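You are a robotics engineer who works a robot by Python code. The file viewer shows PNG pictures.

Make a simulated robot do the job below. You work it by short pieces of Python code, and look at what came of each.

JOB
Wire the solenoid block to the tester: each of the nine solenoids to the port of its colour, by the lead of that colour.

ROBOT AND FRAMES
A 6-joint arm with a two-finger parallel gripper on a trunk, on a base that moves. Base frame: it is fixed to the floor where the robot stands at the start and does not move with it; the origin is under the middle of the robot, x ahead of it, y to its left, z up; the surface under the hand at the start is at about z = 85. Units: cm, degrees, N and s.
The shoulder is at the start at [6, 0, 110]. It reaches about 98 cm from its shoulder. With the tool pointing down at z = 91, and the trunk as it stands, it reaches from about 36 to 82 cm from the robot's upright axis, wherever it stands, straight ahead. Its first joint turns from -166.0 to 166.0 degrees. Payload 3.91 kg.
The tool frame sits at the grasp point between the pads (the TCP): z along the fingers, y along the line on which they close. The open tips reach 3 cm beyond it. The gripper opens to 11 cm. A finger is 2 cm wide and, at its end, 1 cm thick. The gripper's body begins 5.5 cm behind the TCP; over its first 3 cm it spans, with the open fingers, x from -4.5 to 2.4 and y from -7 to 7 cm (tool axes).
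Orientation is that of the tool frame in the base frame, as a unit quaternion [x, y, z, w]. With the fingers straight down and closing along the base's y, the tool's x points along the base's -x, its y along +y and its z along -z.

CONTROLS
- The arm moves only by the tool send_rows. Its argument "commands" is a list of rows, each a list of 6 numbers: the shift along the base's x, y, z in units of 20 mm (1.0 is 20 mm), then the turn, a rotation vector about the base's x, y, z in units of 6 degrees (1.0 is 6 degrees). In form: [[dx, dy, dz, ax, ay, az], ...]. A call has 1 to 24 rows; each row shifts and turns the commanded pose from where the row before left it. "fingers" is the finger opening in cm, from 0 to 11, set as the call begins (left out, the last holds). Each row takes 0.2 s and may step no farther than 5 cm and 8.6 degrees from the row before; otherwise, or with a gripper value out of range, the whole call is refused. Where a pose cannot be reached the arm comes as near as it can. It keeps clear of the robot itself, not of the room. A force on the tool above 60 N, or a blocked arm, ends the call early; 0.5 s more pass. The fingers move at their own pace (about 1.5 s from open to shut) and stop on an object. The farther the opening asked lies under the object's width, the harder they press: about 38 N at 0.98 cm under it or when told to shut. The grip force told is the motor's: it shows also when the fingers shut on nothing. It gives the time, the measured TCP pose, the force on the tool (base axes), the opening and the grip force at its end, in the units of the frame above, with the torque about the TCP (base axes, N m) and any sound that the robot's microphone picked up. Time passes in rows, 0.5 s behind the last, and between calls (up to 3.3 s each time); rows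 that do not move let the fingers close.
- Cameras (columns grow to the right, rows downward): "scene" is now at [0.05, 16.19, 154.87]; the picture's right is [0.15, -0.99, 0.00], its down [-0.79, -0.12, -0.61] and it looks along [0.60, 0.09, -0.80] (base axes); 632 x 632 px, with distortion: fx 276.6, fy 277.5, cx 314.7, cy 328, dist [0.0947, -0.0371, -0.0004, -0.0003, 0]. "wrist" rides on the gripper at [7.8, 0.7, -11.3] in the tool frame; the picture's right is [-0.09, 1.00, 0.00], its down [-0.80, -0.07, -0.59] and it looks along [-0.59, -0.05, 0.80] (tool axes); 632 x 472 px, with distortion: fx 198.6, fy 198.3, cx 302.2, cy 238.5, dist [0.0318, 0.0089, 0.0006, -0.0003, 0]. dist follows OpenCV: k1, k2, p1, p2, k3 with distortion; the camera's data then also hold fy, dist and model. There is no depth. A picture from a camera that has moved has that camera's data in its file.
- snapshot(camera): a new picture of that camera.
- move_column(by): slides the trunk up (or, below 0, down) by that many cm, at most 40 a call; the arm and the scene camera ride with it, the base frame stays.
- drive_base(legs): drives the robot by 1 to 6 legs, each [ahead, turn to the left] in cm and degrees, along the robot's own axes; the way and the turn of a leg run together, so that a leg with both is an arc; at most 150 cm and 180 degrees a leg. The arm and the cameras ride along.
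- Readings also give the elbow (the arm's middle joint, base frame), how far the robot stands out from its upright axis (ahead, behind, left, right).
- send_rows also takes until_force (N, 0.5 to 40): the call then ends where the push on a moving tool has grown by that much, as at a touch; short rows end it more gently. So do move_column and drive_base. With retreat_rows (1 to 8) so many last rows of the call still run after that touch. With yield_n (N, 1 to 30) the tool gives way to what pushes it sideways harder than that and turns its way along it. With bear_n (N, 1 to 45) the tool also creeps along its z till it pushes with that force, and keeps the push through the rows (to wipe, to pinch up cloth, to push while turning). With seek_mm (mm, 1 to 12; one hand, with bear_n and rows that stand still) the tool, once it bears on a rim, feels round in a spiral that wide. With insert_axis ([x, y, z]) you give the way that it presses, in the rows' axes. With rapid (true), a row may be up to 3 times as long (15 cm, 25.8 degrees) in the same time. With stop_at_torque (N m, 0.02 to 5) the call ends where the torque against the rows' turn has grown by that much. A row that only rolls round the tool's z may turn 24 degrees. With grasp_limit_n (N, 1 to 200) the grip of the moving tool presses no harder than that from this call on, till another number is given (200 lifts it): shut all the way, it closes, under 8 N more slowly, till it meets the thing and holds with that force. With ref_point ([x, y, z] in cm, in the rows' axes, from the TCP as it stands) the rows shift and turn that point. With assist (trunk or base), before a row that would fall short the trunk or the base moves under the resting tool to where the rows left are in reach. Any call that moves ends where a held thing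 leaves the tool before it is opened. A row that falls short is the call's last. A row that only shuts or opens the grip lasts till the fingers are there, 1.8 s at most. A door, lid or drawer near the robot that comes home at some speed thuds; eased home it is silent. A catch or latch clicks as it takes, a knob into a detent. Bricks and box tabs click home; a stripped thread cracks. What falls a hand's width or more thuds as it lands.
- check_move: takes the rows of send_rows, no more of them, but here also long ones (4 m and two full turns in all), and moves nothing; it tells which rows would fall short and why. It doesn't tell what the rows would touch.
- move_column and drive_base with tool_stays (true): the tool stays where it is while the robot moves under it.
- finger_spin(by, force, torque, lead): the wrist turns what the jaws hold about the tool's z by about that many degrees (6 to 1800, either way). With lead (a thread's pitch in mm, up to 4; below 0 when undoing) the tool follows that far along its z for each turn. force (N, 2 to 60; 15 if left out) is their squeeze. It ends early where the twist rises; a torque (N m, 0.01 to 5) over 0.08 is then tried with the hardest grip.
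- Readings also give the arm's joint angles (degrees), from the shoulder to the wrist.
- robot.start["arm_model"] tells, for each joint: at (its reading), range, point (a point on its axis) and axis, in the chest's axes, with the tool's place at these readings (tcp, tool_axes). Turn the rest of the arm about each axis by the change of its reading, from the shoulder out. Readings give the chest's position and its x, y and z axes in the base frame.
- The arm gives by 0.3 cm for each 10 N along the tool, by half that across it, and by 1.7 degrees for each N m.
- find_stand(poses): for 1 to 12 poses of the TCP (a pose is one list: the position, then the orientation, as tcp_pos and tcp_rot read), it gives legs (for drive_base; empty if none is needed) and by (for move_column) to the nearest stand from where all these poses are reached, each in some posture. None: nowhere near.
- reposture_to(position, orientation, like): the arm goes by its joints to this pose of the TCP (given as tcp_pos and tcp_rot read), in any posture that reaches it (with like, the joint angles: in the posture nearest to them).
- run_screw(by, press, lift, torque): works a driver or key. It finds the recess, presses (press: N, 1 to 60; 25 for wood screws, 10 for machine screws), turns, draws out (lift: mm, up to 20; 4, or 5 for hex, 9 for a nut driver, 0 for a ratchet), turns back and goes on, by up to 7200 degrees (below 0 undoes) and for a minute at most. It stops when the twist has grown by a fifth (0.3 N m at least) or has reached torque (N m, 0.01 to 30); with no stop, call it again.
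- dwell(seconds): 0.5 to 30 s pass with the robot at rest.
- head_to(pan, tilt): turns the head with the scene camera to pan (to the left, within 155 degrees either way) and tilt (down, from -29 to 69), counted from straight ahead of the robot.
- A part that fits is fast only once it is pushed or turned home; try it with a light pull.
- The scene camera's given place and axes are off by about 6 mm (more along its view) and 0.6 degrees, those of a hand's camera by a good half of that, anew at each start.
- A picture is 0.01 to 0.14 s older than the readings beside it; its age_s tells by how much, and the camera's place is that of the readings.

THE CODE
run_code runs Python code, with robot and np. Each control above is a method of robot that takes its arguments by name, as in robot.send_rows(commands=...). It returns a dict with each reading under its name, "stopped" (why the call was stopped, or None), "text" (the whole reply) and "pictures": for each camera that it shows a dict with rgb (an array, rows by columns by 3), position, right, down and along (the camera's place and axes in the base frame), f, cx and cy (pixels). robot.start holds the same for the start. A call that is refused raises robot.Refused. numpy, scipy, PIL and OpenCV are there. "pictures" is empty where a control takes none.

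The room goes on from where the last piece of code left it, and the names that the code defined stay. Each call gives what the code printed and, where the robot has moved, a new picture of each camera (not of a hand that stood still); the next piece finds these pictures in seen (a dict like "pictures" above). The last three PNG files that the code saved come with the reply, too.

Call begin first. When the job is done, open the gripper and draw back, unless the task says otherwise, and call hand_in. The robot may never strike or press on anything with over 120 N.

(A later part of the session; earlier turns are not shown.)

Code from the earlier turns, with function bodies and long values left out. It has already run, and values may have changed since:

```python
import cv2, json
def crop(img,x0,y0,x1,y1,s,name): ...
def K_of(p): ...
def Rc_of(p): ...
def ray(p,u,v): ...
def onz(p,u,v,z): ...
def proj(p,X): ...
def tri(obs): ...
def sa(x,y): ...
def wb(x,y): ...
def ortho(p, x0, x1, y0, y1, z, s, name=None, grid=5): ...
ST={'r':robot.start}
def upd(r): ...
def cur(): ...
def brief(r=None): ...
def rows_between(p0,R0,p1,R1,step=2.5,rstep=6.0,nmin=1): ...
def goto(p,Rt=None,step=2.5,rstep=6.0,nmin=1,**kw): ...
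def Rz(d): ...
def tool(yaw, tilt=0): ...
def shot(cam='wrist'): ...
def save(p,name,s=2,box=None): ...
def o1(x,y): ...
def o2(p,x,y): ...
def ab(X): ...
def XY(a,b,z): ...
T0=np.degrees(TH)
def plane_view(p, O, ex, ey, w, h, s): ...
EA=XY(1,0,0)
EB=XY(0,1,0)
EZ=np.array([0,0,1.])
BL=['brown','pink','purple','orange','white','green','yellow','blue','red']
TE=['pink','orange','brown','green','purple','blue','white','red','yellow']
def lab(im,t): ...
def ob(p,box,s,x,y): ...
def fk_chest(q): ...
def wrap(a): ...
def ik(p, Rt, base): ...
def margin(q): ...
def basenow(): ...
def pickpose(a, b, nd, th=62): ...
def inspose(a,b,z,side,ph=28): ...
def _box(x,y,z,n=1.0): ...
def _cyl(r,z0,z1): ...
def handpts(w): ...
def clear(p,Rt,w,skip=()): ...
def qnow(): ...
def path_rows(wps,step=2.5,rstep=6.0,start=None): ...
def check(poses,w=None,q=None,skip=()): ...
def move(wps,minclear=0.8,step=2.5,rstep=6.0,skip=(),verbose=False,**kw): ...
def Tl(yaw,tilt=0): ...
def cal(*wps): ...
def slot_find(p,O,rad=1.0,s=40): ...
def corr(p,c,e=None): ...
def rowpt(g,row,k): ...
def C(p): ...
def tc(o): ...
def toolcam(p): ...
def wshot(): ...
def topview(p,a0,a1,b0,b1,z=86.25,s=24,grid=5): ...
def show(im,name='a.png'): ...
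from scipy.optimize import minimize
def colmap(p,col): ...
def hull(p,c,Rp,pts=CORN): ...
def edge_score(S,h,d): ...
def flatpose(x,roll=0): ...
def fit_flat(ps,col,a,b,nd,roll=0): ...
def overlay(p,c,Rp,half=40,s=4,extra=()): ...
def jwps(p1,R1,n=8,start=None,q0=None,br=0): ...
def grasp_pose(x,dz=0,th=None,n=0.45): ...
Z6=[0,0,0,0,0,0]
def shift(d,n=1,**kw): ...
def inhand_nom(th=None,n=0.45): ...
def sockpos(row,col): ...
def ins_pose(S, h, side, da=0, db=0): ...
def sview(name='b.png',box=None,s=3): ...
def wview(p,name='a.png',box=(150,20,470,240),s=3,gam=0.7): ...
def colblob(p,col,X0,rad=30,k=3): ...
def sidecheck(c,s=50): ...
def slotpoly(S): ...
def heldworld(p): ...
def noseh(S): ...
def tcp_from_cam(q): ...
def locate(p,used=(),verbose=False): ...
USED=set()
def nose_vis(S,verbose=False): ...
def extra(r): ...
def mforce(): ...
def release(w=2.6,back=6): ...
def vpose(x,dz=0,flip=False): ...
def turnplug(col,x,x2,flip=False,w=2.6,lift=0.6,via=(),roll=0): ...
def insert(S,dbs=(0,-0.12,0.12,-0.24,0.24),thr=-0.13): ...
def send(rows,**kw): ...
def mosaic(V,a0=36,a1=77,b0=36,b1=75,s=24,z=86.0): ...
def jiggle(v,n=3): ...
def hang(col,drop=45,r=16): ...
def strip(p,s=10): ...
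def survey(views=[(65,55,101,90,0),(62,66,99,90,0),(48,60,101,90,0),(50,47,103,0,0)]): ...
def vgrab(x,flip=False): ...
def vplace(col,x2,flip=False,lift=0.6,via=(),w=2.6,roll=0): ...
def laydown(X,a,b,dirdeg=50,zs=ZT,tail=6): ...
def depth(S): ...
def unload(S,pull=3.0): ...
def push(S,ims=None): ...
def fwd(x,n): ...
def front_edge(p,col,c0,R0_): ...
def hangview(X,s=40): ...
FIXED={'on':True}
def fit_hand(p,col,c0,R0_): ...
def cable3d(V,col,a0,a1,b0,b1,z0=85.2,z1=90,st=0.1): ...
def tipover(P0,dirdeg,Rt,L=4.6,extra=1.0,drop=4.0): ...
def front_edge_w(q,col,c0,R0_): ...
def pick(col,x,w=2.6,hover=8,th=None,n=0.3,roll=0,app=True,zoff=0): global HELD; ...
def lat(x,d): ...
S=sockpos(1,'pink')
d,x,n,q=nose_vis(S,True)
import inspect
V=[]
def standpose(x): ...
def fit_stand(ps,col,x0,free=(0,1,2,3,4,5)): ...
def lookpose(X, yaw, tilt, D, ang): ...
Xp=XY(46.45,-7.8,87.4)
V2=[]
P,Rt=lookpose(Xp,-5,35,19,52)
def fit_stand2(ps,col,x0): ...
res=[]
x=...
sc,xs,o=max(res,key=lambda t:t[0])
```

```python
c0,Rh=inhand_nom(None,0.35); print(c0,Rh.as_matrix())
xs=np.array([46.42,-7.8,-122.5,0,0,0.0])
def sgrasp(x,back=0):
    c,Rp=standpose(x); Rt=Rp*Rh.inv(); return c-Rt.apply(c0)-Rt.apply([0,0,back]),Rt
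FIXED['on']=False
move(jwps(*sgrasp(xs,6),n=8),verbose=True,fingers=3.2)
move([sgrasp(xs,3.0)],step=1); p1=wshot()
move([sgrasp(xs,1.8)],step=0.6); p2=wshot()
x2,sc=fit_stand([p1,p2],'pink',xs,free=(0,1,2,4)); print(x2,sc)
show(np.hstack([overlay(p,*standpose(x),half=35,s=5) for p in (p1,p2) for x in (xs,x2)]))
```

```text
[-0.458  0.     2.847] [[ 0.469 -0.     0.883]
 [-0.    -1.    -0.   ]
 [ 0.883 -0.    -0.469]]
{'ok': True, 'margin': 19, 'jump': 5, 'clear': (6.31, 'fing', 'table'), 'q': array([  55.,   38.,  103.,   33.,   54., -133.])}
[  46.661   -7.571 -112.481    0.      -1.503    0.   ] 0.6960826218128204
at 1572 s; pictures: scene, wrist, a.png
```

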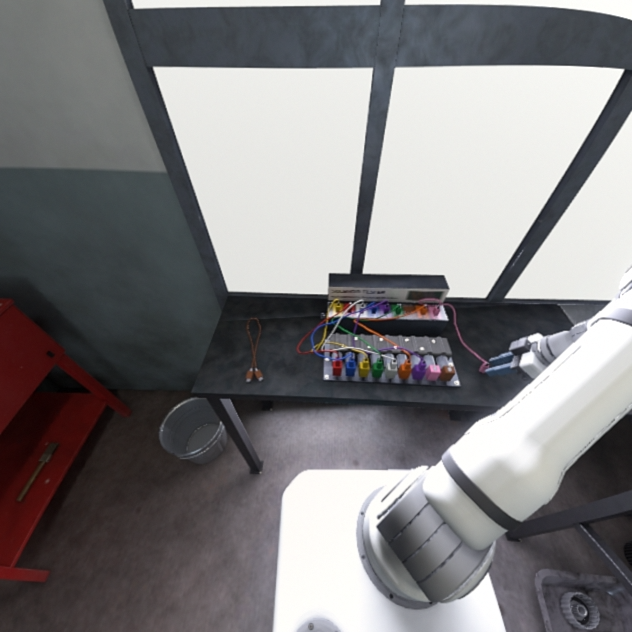

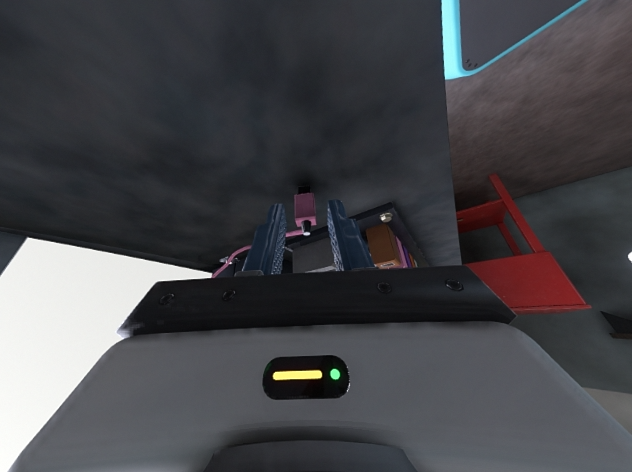

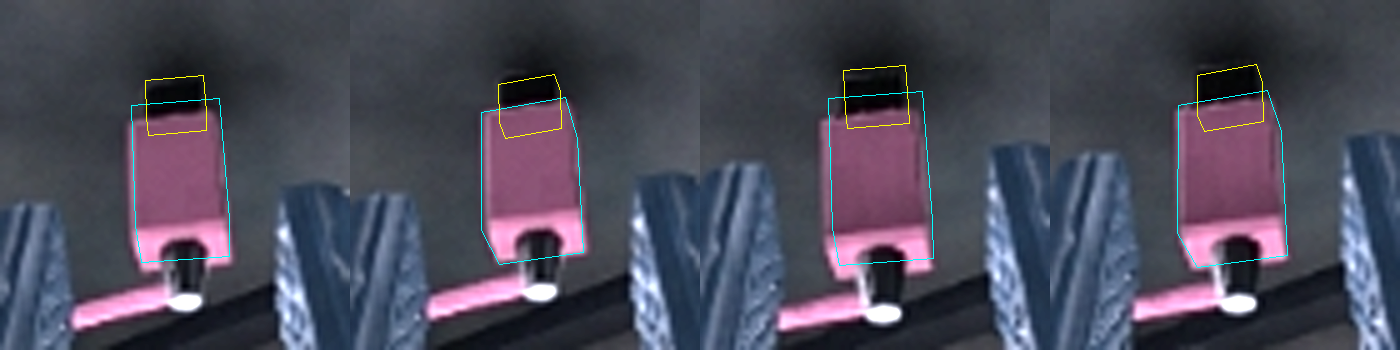

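```python
x2,sc=fit_stand([p1,p2]+V2+V,'pink',xs,free=(0,1,5)); print(x2,sc)
x3,sc=fit_stand([p1,p2],'pink',np.r_[x2[:5],0.15],free=(0,1)); print(x3,sc)
xg=np.r_[(x2[:2]+x3[:2])/2,-122.5,0,0,np.clip(x2[5],0.13,0.25)]; print(xg)
move([sgrasp(xg,1.0)],step=0.4,minclear=0.3); move([sgrasp(xg,0)],step=0.3,minclear=0.3); pa=wshot()
r=send([Z6]*4,fingers=2.0); pb=wshot()
r=send([Z6]*3,fingers=0); print('width',r['width'],r['wrist_force']); pc=wshot()
shift([0,0,3],4)
p=wshot(); xb=fit_hand(p,'pink',c0,Rh); print('in hand',xb[:2],'width',ST['r']['width'])
show(np.hstack([overlay(toolcam(q),c0,Rh,half=30,s=5) for q in (pa,pb,pc,p)]+[overlay(toolcam(p),*xb[2],half=30,s=5)]))
```

```text
[  46.437   -7.837 -122.5      0.       0.       0.223] 0.5497376918792725
[  46.556   -7.757 -122.5      0.       0.       0.15 ] 0.6323285698890686
[  46.496   -7.797 -122.5      0.       0.       0.223]
width 1.47 [0.1, -0.5, -0.7]
in hand (array([0.16 , 0.045, 0.   ]), np.float64(0.7631607058233009)) width 1.47
at 1578 s; pictures: scene, wrist, a.png
```

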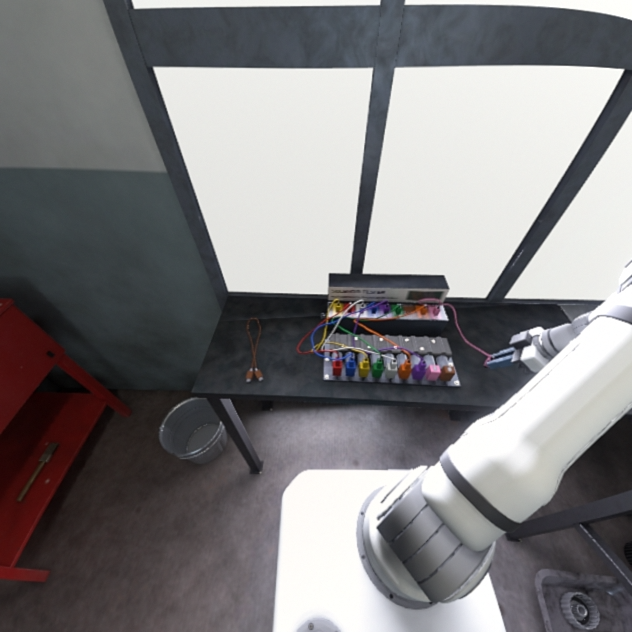

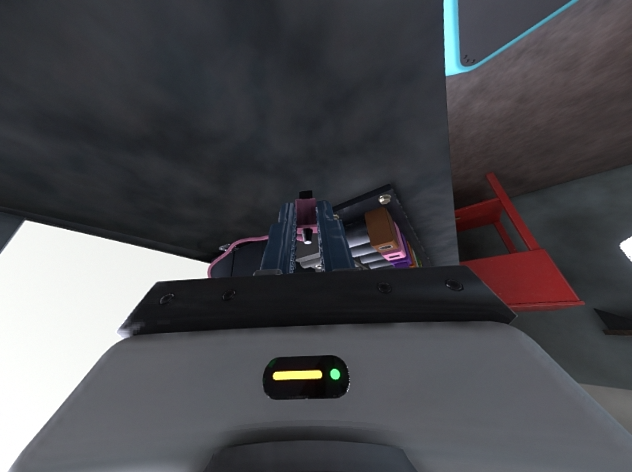

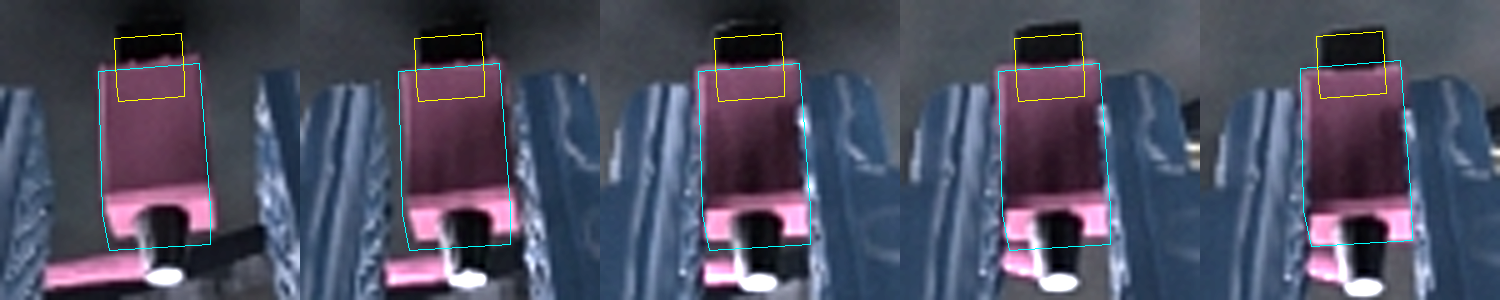

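```python
HELD=dict(col='pink',c=c0+Rh.apply([0.16,0,0]),R=Rh,dz=0); FIXED['on']=True
S=sockpos(0,1); print(ab(S))
move([(cur()[0]+EZ*7,None)],step=1.2)
move([ins_pose(S,7,-1,db=-6),ins_pose(S,5,-1)],step=1.2,rstep=4,verbose=True)
move([ins_pose(S,1.1,-1)],step=1.0)
d,x,n,q=nose_vis(S,True); print(d,x,n)
show(overlay(q,*heldworld(q),half=40,s=6,extra=[slotpoly(S)]))
```

```text
Traceback (most recent call last):
  File "code119", line 2, in <module>
    S=sockpos(0,1); print(ab(S))
  File "code23", line 3, in sockpos
    def sockpos(row,col): return rowpt(GEO,row,(BL,TE)[row].index(col))
                                               ~~~~~~~~~~~~~~~~~~^^^^^
ValueError: 1 is not in list
at 1578 s; pictures: none, as the robot has not moved
```

```python
S=sockpos(0,'pink'); print(ab(S),BL,TE)
move([(cur()[0]+EZ*7,None)],step=1.2)
move([ins_pose(S,7,-1,db=-6),ins_pose(S,5,-1)],step=1.2,rstep=4,verbose=True)
move([ins_pose(S,1.1,-1)],step=1.0)
d,x,n,q=nose_vis(S,True); print(d,x,n)
show(overlay(q,*heldworld(q),half=40,s=6,extra=[slotpoly(S)]))
```

```text
[43.412  7.046 90.395] ['brown', 'pink', 'purple', 'orange', 'white', 'green', 'yellow', 'blue', 'red'] ['pink', 'orange', 'brown', 'green', 'purple', 'blue', 'white', 'red', 'yellow']
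{'ok': True, 'margin': 28, 'jump': 2, 'clear': (6.51, 'fing', 'socks'), 'q': array([  38.,   25.,  116.,   27.,   59., -143.])}
[(0, 0), (0, 1)] [ 0.064 -0.012 -0.019 -0.028 -0.051 -0.058] 0.07543336604641127
[ 0.171 -0.228  1.106] [0.    0.045 0.   ] 2
at 1584 s; pictures: scene, wrist, a.png
```

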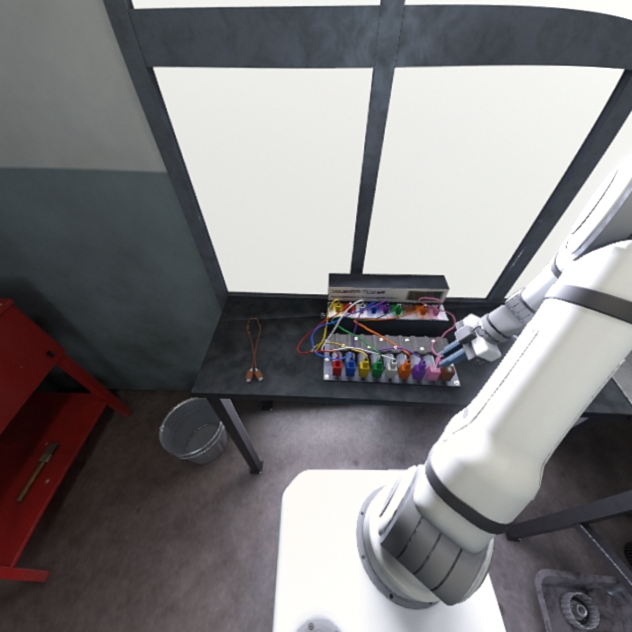

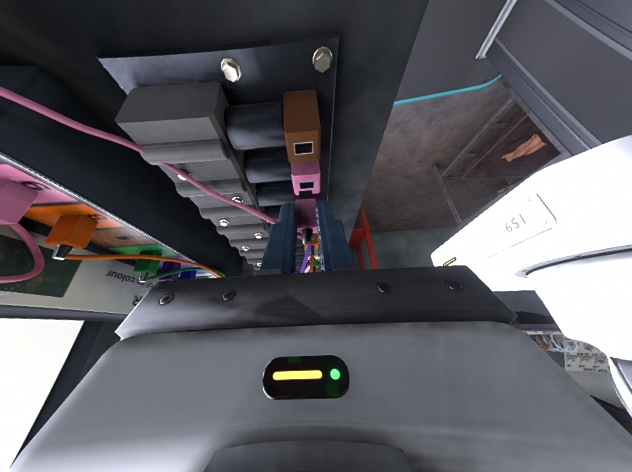

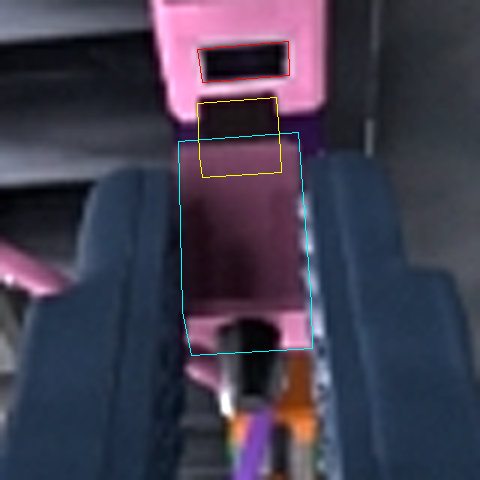

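```python
ok=insert(S,dbs=(0.07,-0.06,0.2,-0.18,0.32)); print(ok)
release(); USED.add((0,1)); brief()
```

```text
near 0.07 [-0.012  0.147  0.571] [0.    0.045 0.   ] 2
touch [ 0.031  0.047 -0.304] [0.    0.045 0.   ] 1 [-0.2, -0.2, 0.9]
HEARD snap
push [-0.46 -0.69 19.5 ] [0.31, 0.09, -0.03] -0.912 ['snap']
pull test F [-0.81 -0.47 -2.94] depth -0.912 -> -0.922
True
t 1602.5 pos [41.84, 11.19, 101.92] rot [0.751, -0.616, -0.187, -0.149] F [-0.1, -0.2, -0.4] M [0.01, 0.03, 0.01] w 2.58 g 0.0 q [40.9, 24.8, 0.0, 112.5, 24.2, 62.9, -142.6] stop None {}
at 1603 s; pictures: scene, wrist, a.png
```

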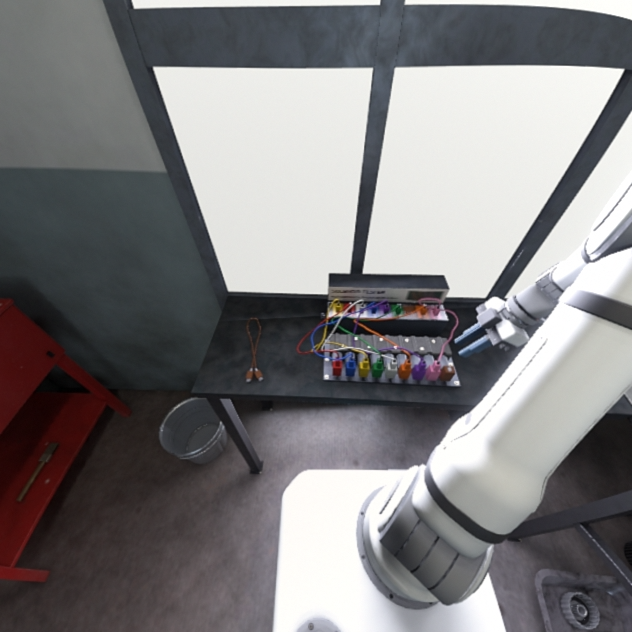

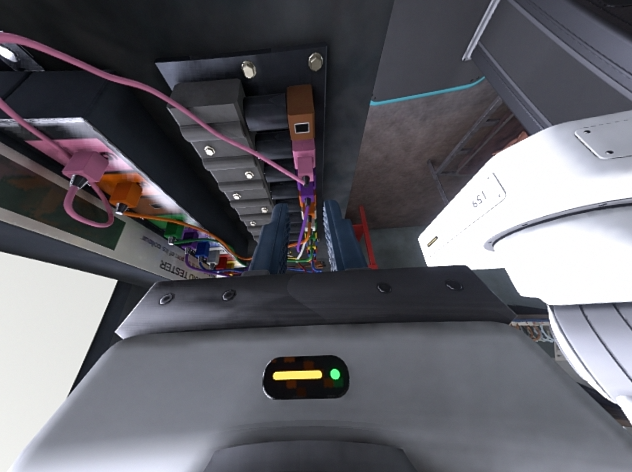

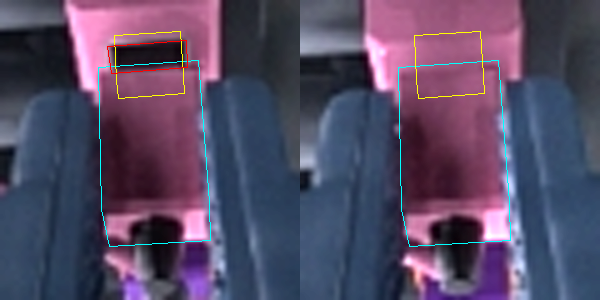

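```python
move([(cur()[0]*[1,1,0]+[0,0,113],None)])
move(jwps(XY(60,10,111),Tl(0,0),n=6)); pT=wshot()
show(wview(pT,None,(170,60,470,260),4),'t.png')
move(jwps(XY(50,30,114),Tl(0,0),n=4))
move(jwps(XY(46,57,108),Tl(0,0),n=6))
V=[]
move([(XY(45,57,97),Tl(0,0))]); V.append(wshot())
move([(XY(43,60,96),Tl(60,0))]); V.append(wshot())
show(np.hstack([topview(p,35,50,50,66,s=40) for p in V]))
```

```text
at 1618 s; pictures: scene, wrist, t.png, a.png
```

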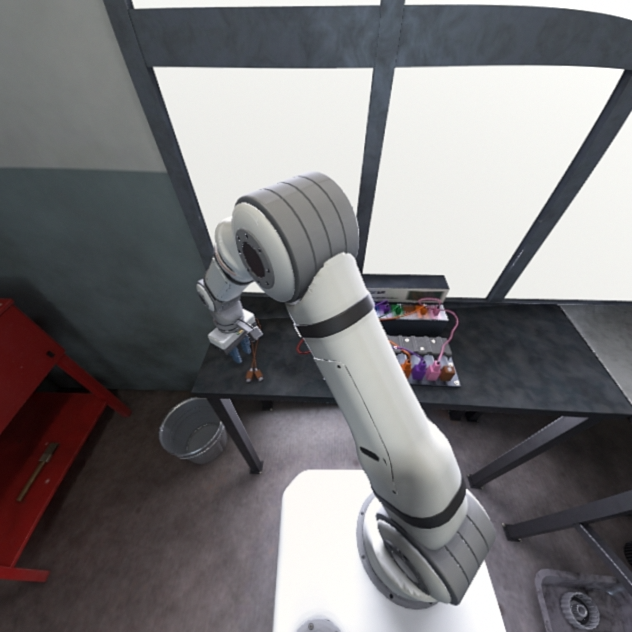

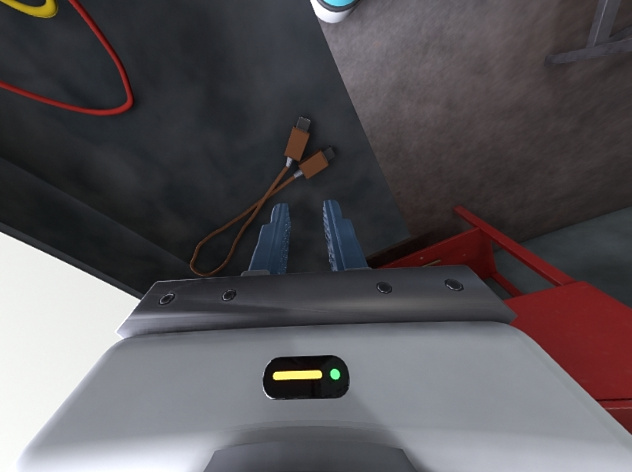

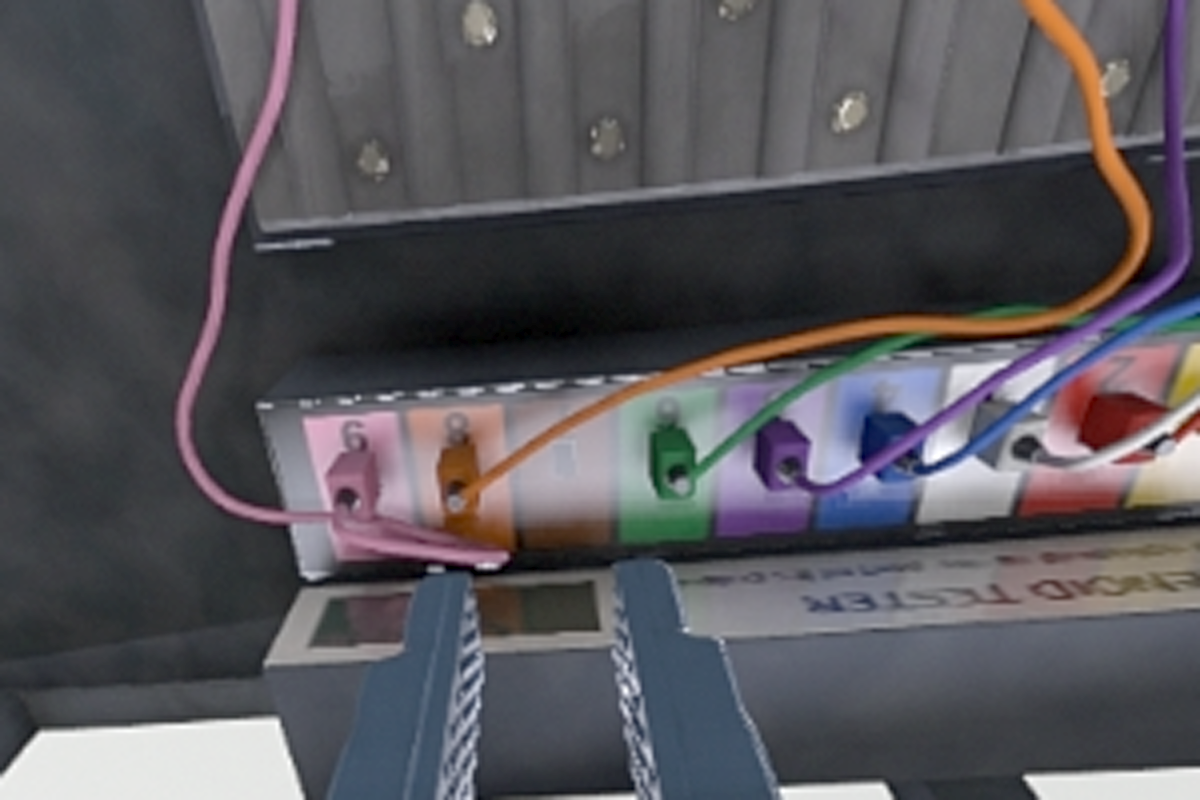

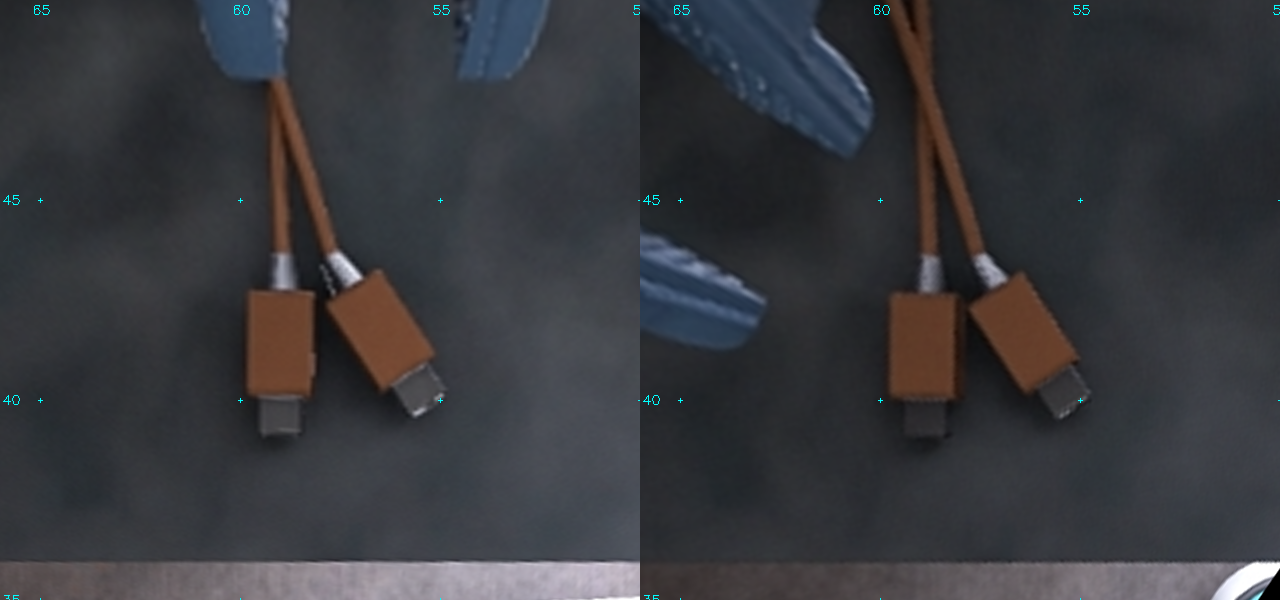

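```python
xr,sc=fit_flat(V,'brown',41.7,56.45,215); print(xr,sc)
xl,sc=fit_flat(V,'brown',41.4,59,180); print(xl,sc)
B=basenow()
for x in [xr,(41.7,54,215),(42,53,205),(42.5,51,205),(42.8,48,200),(42,53,195)]:
    P,Rt=grasp_pose(np.array(x,float),0,None,0.35); s=ik(P,Rt,B)
    print(np.round(x,1),[ (np.round(q),round(margin(q))) for q in s[:1]],clear(P,Rt,2.6,('table',)))
show(topview(V[1],36,70,40,70,s=24))
```

```text
[ 41.774  56.474 214.084] 0.73709437251091
[ 41.428  59.012 178.369] 0.7183775901794434
[ 41.8  56.5 214.1] [(array([-37.,  73.,  57.,   6., 111.,   5.]), 4)] (0.15, 'fing', 'table')
[ 41.7  54.  215. ] [(array([-36.,  71.,  63.,   4., 108.,   3.]), 7)] (0.15, 'fing', 'table')
[ 42  53 205] [(array([-32.,  69.,  66.,  10., 106.,   8.]), 9)] (0.15, 'fing', 'table')
[ 42.5  51.  205. ] [(array([-31.,  68.,  68.,   8., 105.,   6.]), 10)] (0.15, 'fing', 'table')
[ 42.8  48.  200. ] [(array([-27.,  67.,  73.,   9., 102.,   7.]), 13)] (0.15, 'fing', 'table')
[ 42  53 195] [(array([-29.,  68.,  68.,  16., 104.,  12.]), 11)] (0.15, 'fing', 'table')
at 1618 s; pictures: a.png
```

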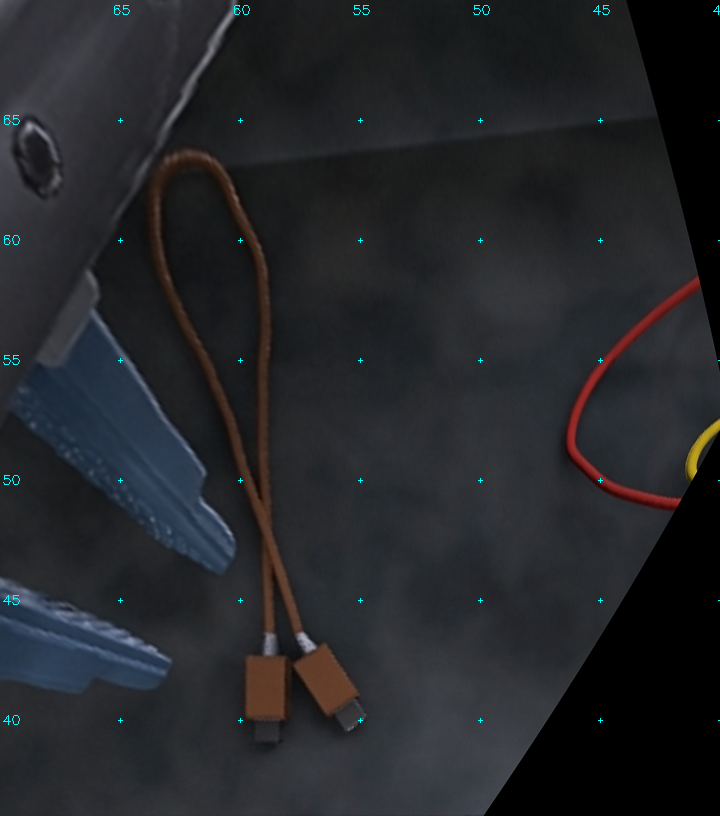

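```python
xg=fwd(xr,1.45)
move(jwps(*vpose(xg,5),n=4),fingers=2.15)
move([vpose(xg,2.0)]); p=wshot(); xx,sc=fit_flat(p,'brown',*xr); print('refit',xx,sc)
xr2=np.r_[(xr[:2]+2*xx[:2])/3,(xr[2]+xx[2])/2]; xg=fwd(xr2,1.45)
move([vpose(xg,1.4)]); p=wshot(); show(overlay(p,*flatpose(xr2),half=40,s=5),'b.png')
vgrab(xg)
xt=np.array([42.5,50.5,203.])
shift([0,0,0.6],2)
move([vpose(fwd(xt,1.45),0.6)],minclear=0.2,step=1.0,rstep=5)
goto(*vpose(fwd(xt,1.45),-0.05),step=0.15,until_force=4)
send([Z6]*3,fingers=2.6); shift([0,0,5],4)
p=wshot(); xn,sc=fit_flat(p,'brown',*xt); print('now',xn,sc); show(topview(p,36,52,44,64,s=36))
```

```text
refit [ 41.93   56.595 212.873] 0.5760493874549866
width 1.49
now [ 43.161  50.406 204.145] 0.5583118796348572
at 1630 s; pictures: scene, wrist, b.png, a.png
```

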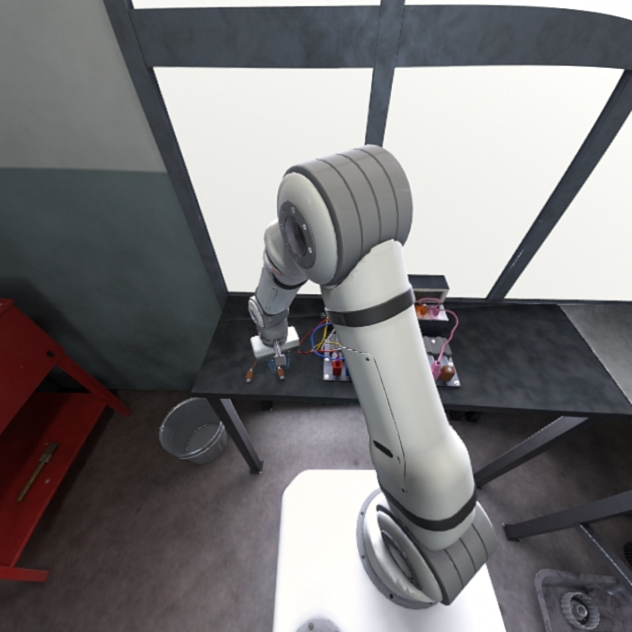

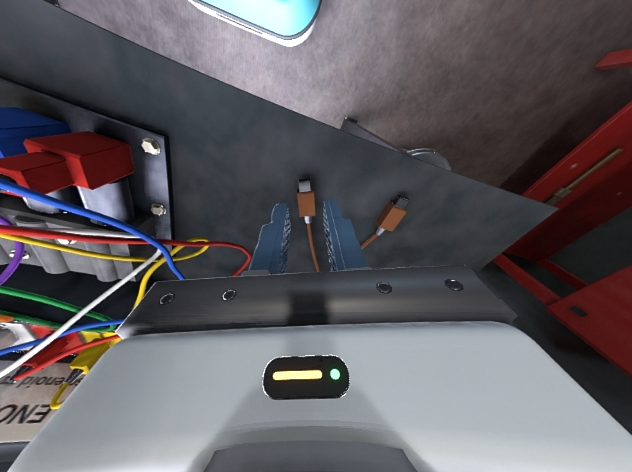

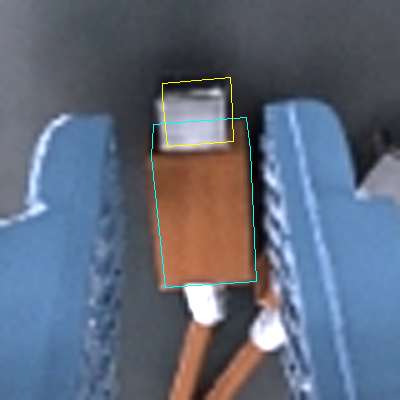

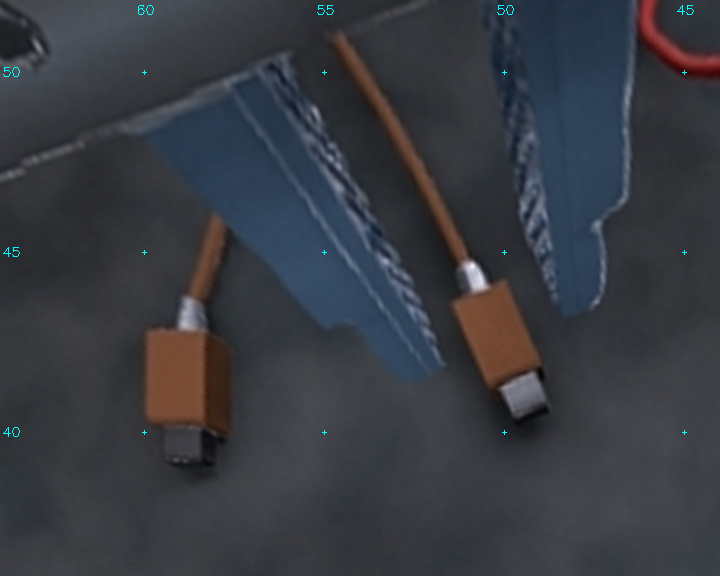

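```python
move([(XY(46,52,106),Tl(23,0))])
pick('brown',(42.75,50.25,203.5),n=0.35,hover=8); print(HELD)
```

```text
{'ok': True, 'margin': 5, 'jump': 3, 'clear': (8.15, 'fing', 'table'), 'q': array([-30.,  60.,  72.,   9., 110.,   7.])}
refit [ 42.522  50.171 204.446] 0.65 -0.04
refit [ 42.53   50.176 203.939] 0.65 -0.02
dz at touch -0.17 True
width 1.46
in hand (array([-0.18 ,  0.045,  0.   ]), np.float64(0.5078144853387806)) width 1.46
{'col': 'brown', 'c': array([-0.543,  0.   ,  2.688]), 'R': Rotation.from_matrix(array([[ 0.469, -0.   ,  0.883],
                            [-0.   , -1.   , -0.   ],
                            [ 0.883, -0.   , -0.469]])), 'dz': np.float64(-0.17136228121658803)}
at 1644 s; pictures: scene, wrist, a.png
```

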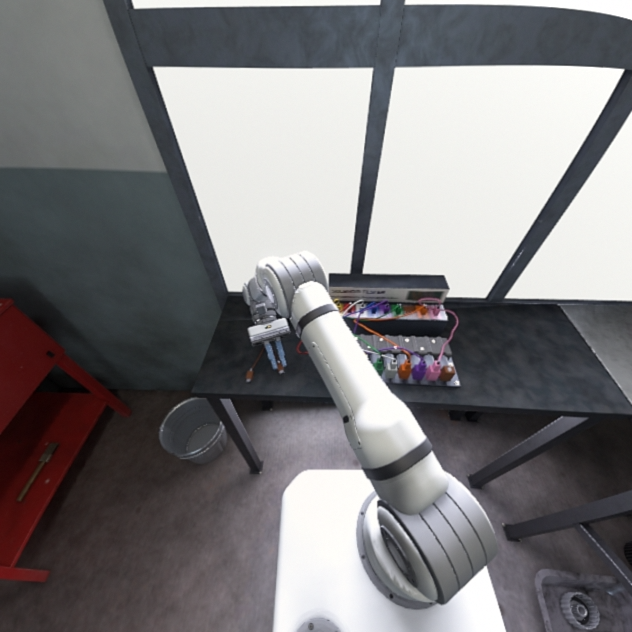

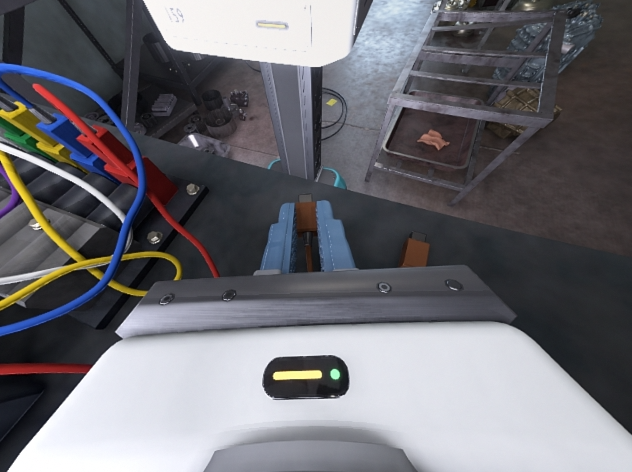

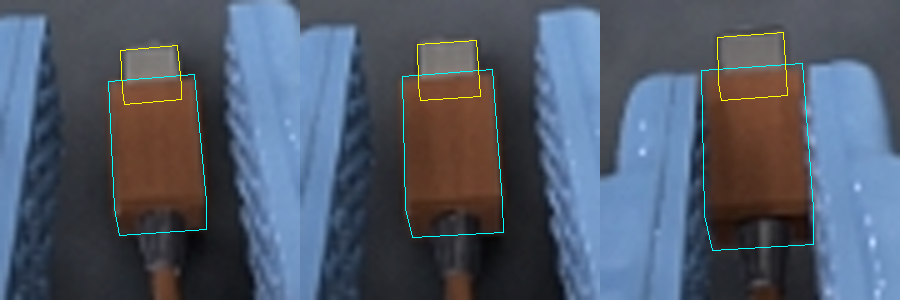

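```python
move([(XY(47,54,101),Tl(25,-42))],step=1.5,verbose=True)
move([(XY(47,56,116),Tl(45,-15))],step=1.5,verbose=True)
move([(XY(46,54,128),Tl(75,5)),(XY(46,52,139),Tl(90,12))],step=1.2,verbose=True)
X=hang('brown',drop=44)
```

```text
{'ok': True, 'margin': 10, 'jump': 2, 'clear': (4.39, 'fing', 'table'), 'q': array([-32.,  49.,  75.,   6.,  98.,   8.])}
{'ok': True, 'margin': 18, 'jump': 2, 'clear': (10.93, 'wrist', 'wall'), 'q': array([-36.,  28.,  80.,  -1.,  87.,  -5.])}
{'ok': True, 'margin': 21, 'jump': 3, 'clear': (20.4, 'wrist', 'wall'), 'q': array([-29.,  12.,  67.,  10.,  94., -57.])}
hanging at [44.083 57.21  97.241] rel [ -1.826   5.362 -41.689] [0.2 0.2]
in hand (array([0.   , 0.045, 0.   ]), 1.0)
at 1656 s; pictures: scene, wrist, a.png
```

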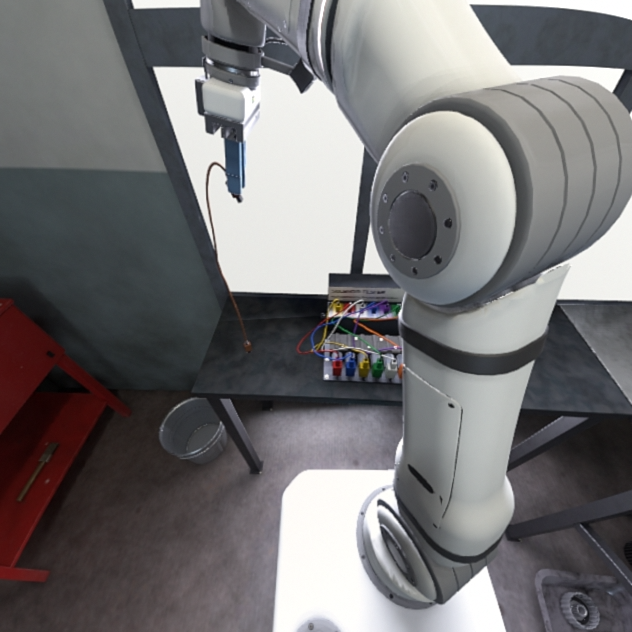

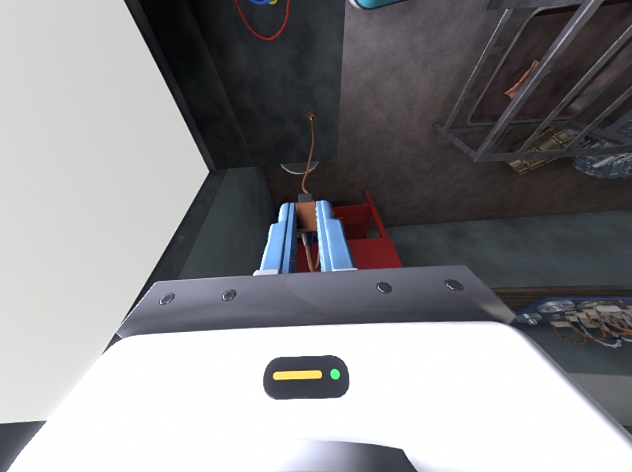

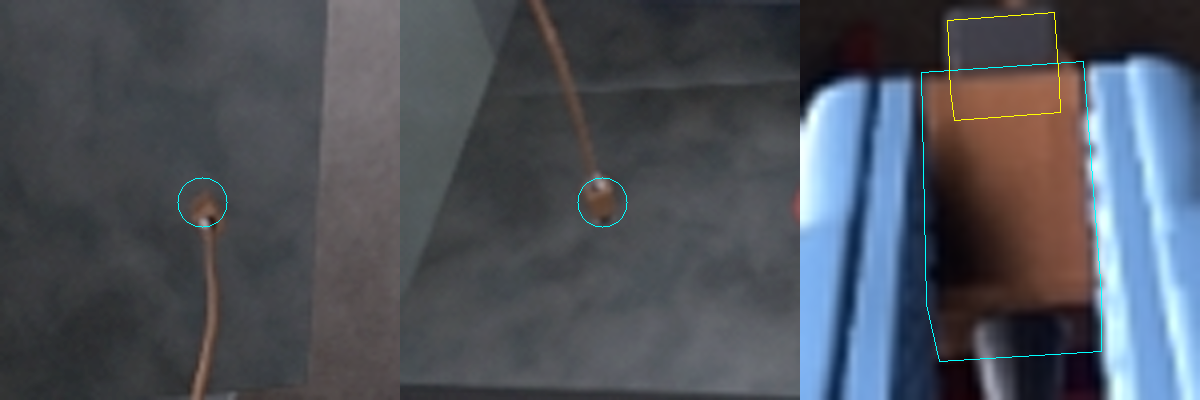

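```python
move([(XY(44,47,142),Tl(90,12)),(XY(38.5,36,142),Tl(90,12))],step=1.0,verbose=True)
move([(XY(37.5,0,142),Tl(80,8)),(XY(42,-14,140),Tl(70,5))],step=1.0,verbose=True)
X=hang('brown',drop=43)
```

```text
{'ok': True, 'margin': 16, 'jump': 1, 'clear': (24.0, 'body', 'wall'), 'q': array([-12.,  -7.,  84.,  12.,  99., -72.])}
{'ok': True, 'margin': 6, 'jump': 2, 'clear': (27.43, 'body', 'wall'), 'q': array([  50.,   22.,   51.,    5.,  109., -115.])}
hanging at [42.062 -7.547 99.08 ] rel [ -0.106   6.339 -41.04 ] [0.05 0.05]
in hand (array([0.   , 0.045, 0.   ]), 1.0)
at 1676 s; pictures: scene, wrist, a.png
```

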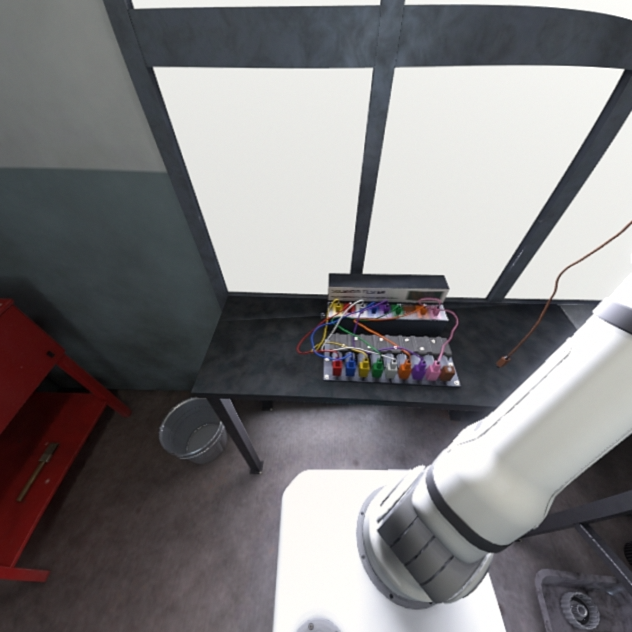

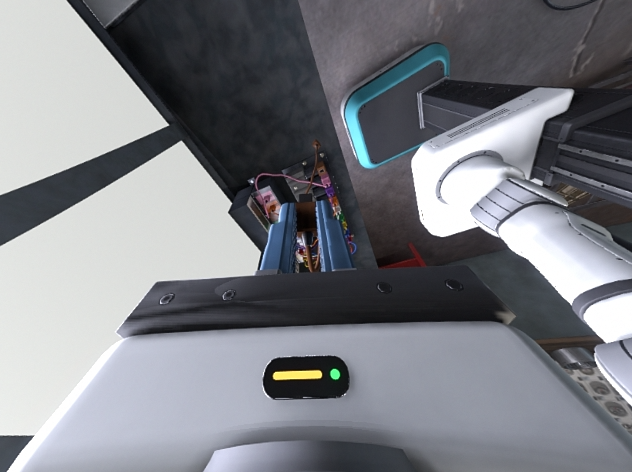

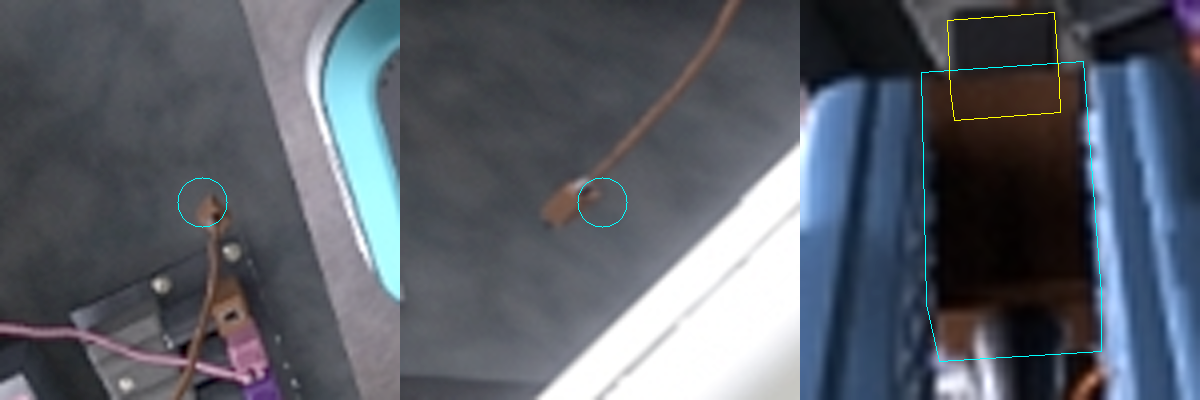

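```python
X=cur()[0]+EA*(-0.3)+EB*6.9-EZ*41.8
laydown(X,41.5,-10,dirdeg=5,tail=8)
brief(); s=shot('scene'); sview(s,(400,260,600,420))
```

```text
t 1690.7 pos [59.85, -3.68, 116.97] rot [-0.653, 0.756, 0.031, 0.031] F [0.3, 0.5, 0.0] M [0.0, -0.02, 0.0] w 1.46 g 38.4 q [40.6, 39.2, 0.0, 58.4, 4.6, 84.1, -108.1] stop None {}
Traceback (most recent call last):
  File "code128", line 3, in <module>
    brief(); s=shot('scene'); sview(s,(400,260,600,420))
                              ~~~~~^^^^^^^^^^^^^^^^^^^^^
  File "code23", line 14, in sview
    im=(255*(im/255.)**0.75).astype(np.uint8); show(im,name); return c
                                               ~~~~^^^^^^^^^
  File "code18", line 13, in show
    def show(im,name='a.png'): Image.fromarray(im).save(name)
                               ~~~~~~~~~~~~~~~~~~~~~~~~^^^^^^
ValueError: unknown file extension:
at 1691 s; pictures: scene, wrist
```

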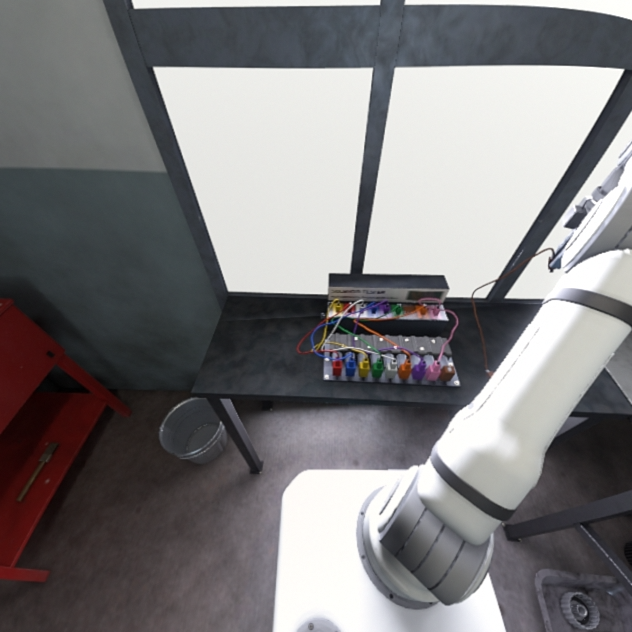

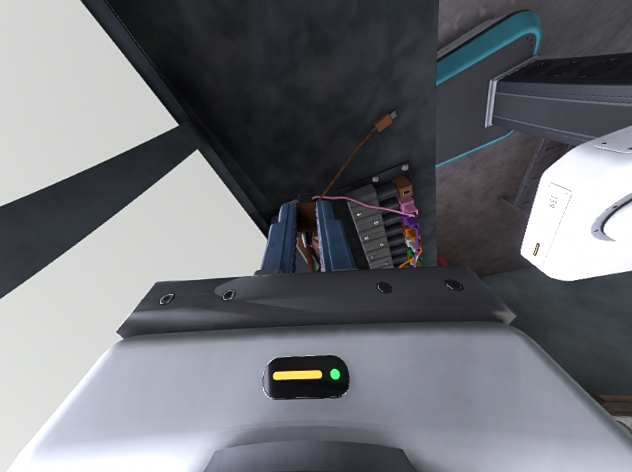

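```python
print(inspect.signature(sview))
S=sockpos(1,'brown'); print(ab(S))
move(jwps(*ins_pose(XY(59,-4,92),16,-1),n=6),step=1.2,rstep=5,verbose=True)
move([ins_pose(S,12,-1,da=-1),ins_pose(S,7.5,-1,da=0.5,db=0.5)],step=1.0,verbose=True)
p=wshot(); show(wview(p,None,(170,60,470,280),4),'w.png'); c=sview(box=(380,260,560,400),s=6)
```

```text
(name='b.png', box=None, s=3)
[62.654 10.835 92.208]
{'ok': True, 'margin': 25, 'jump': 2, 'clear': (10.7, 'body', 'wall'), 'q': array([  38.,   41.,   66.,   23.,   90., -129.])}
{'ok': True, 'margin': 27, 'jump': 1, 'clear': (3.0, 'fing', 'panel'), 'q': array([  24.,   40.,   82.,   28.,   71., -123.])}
at 1699 s; pictures: scene, wrist, w.png, b.png
```

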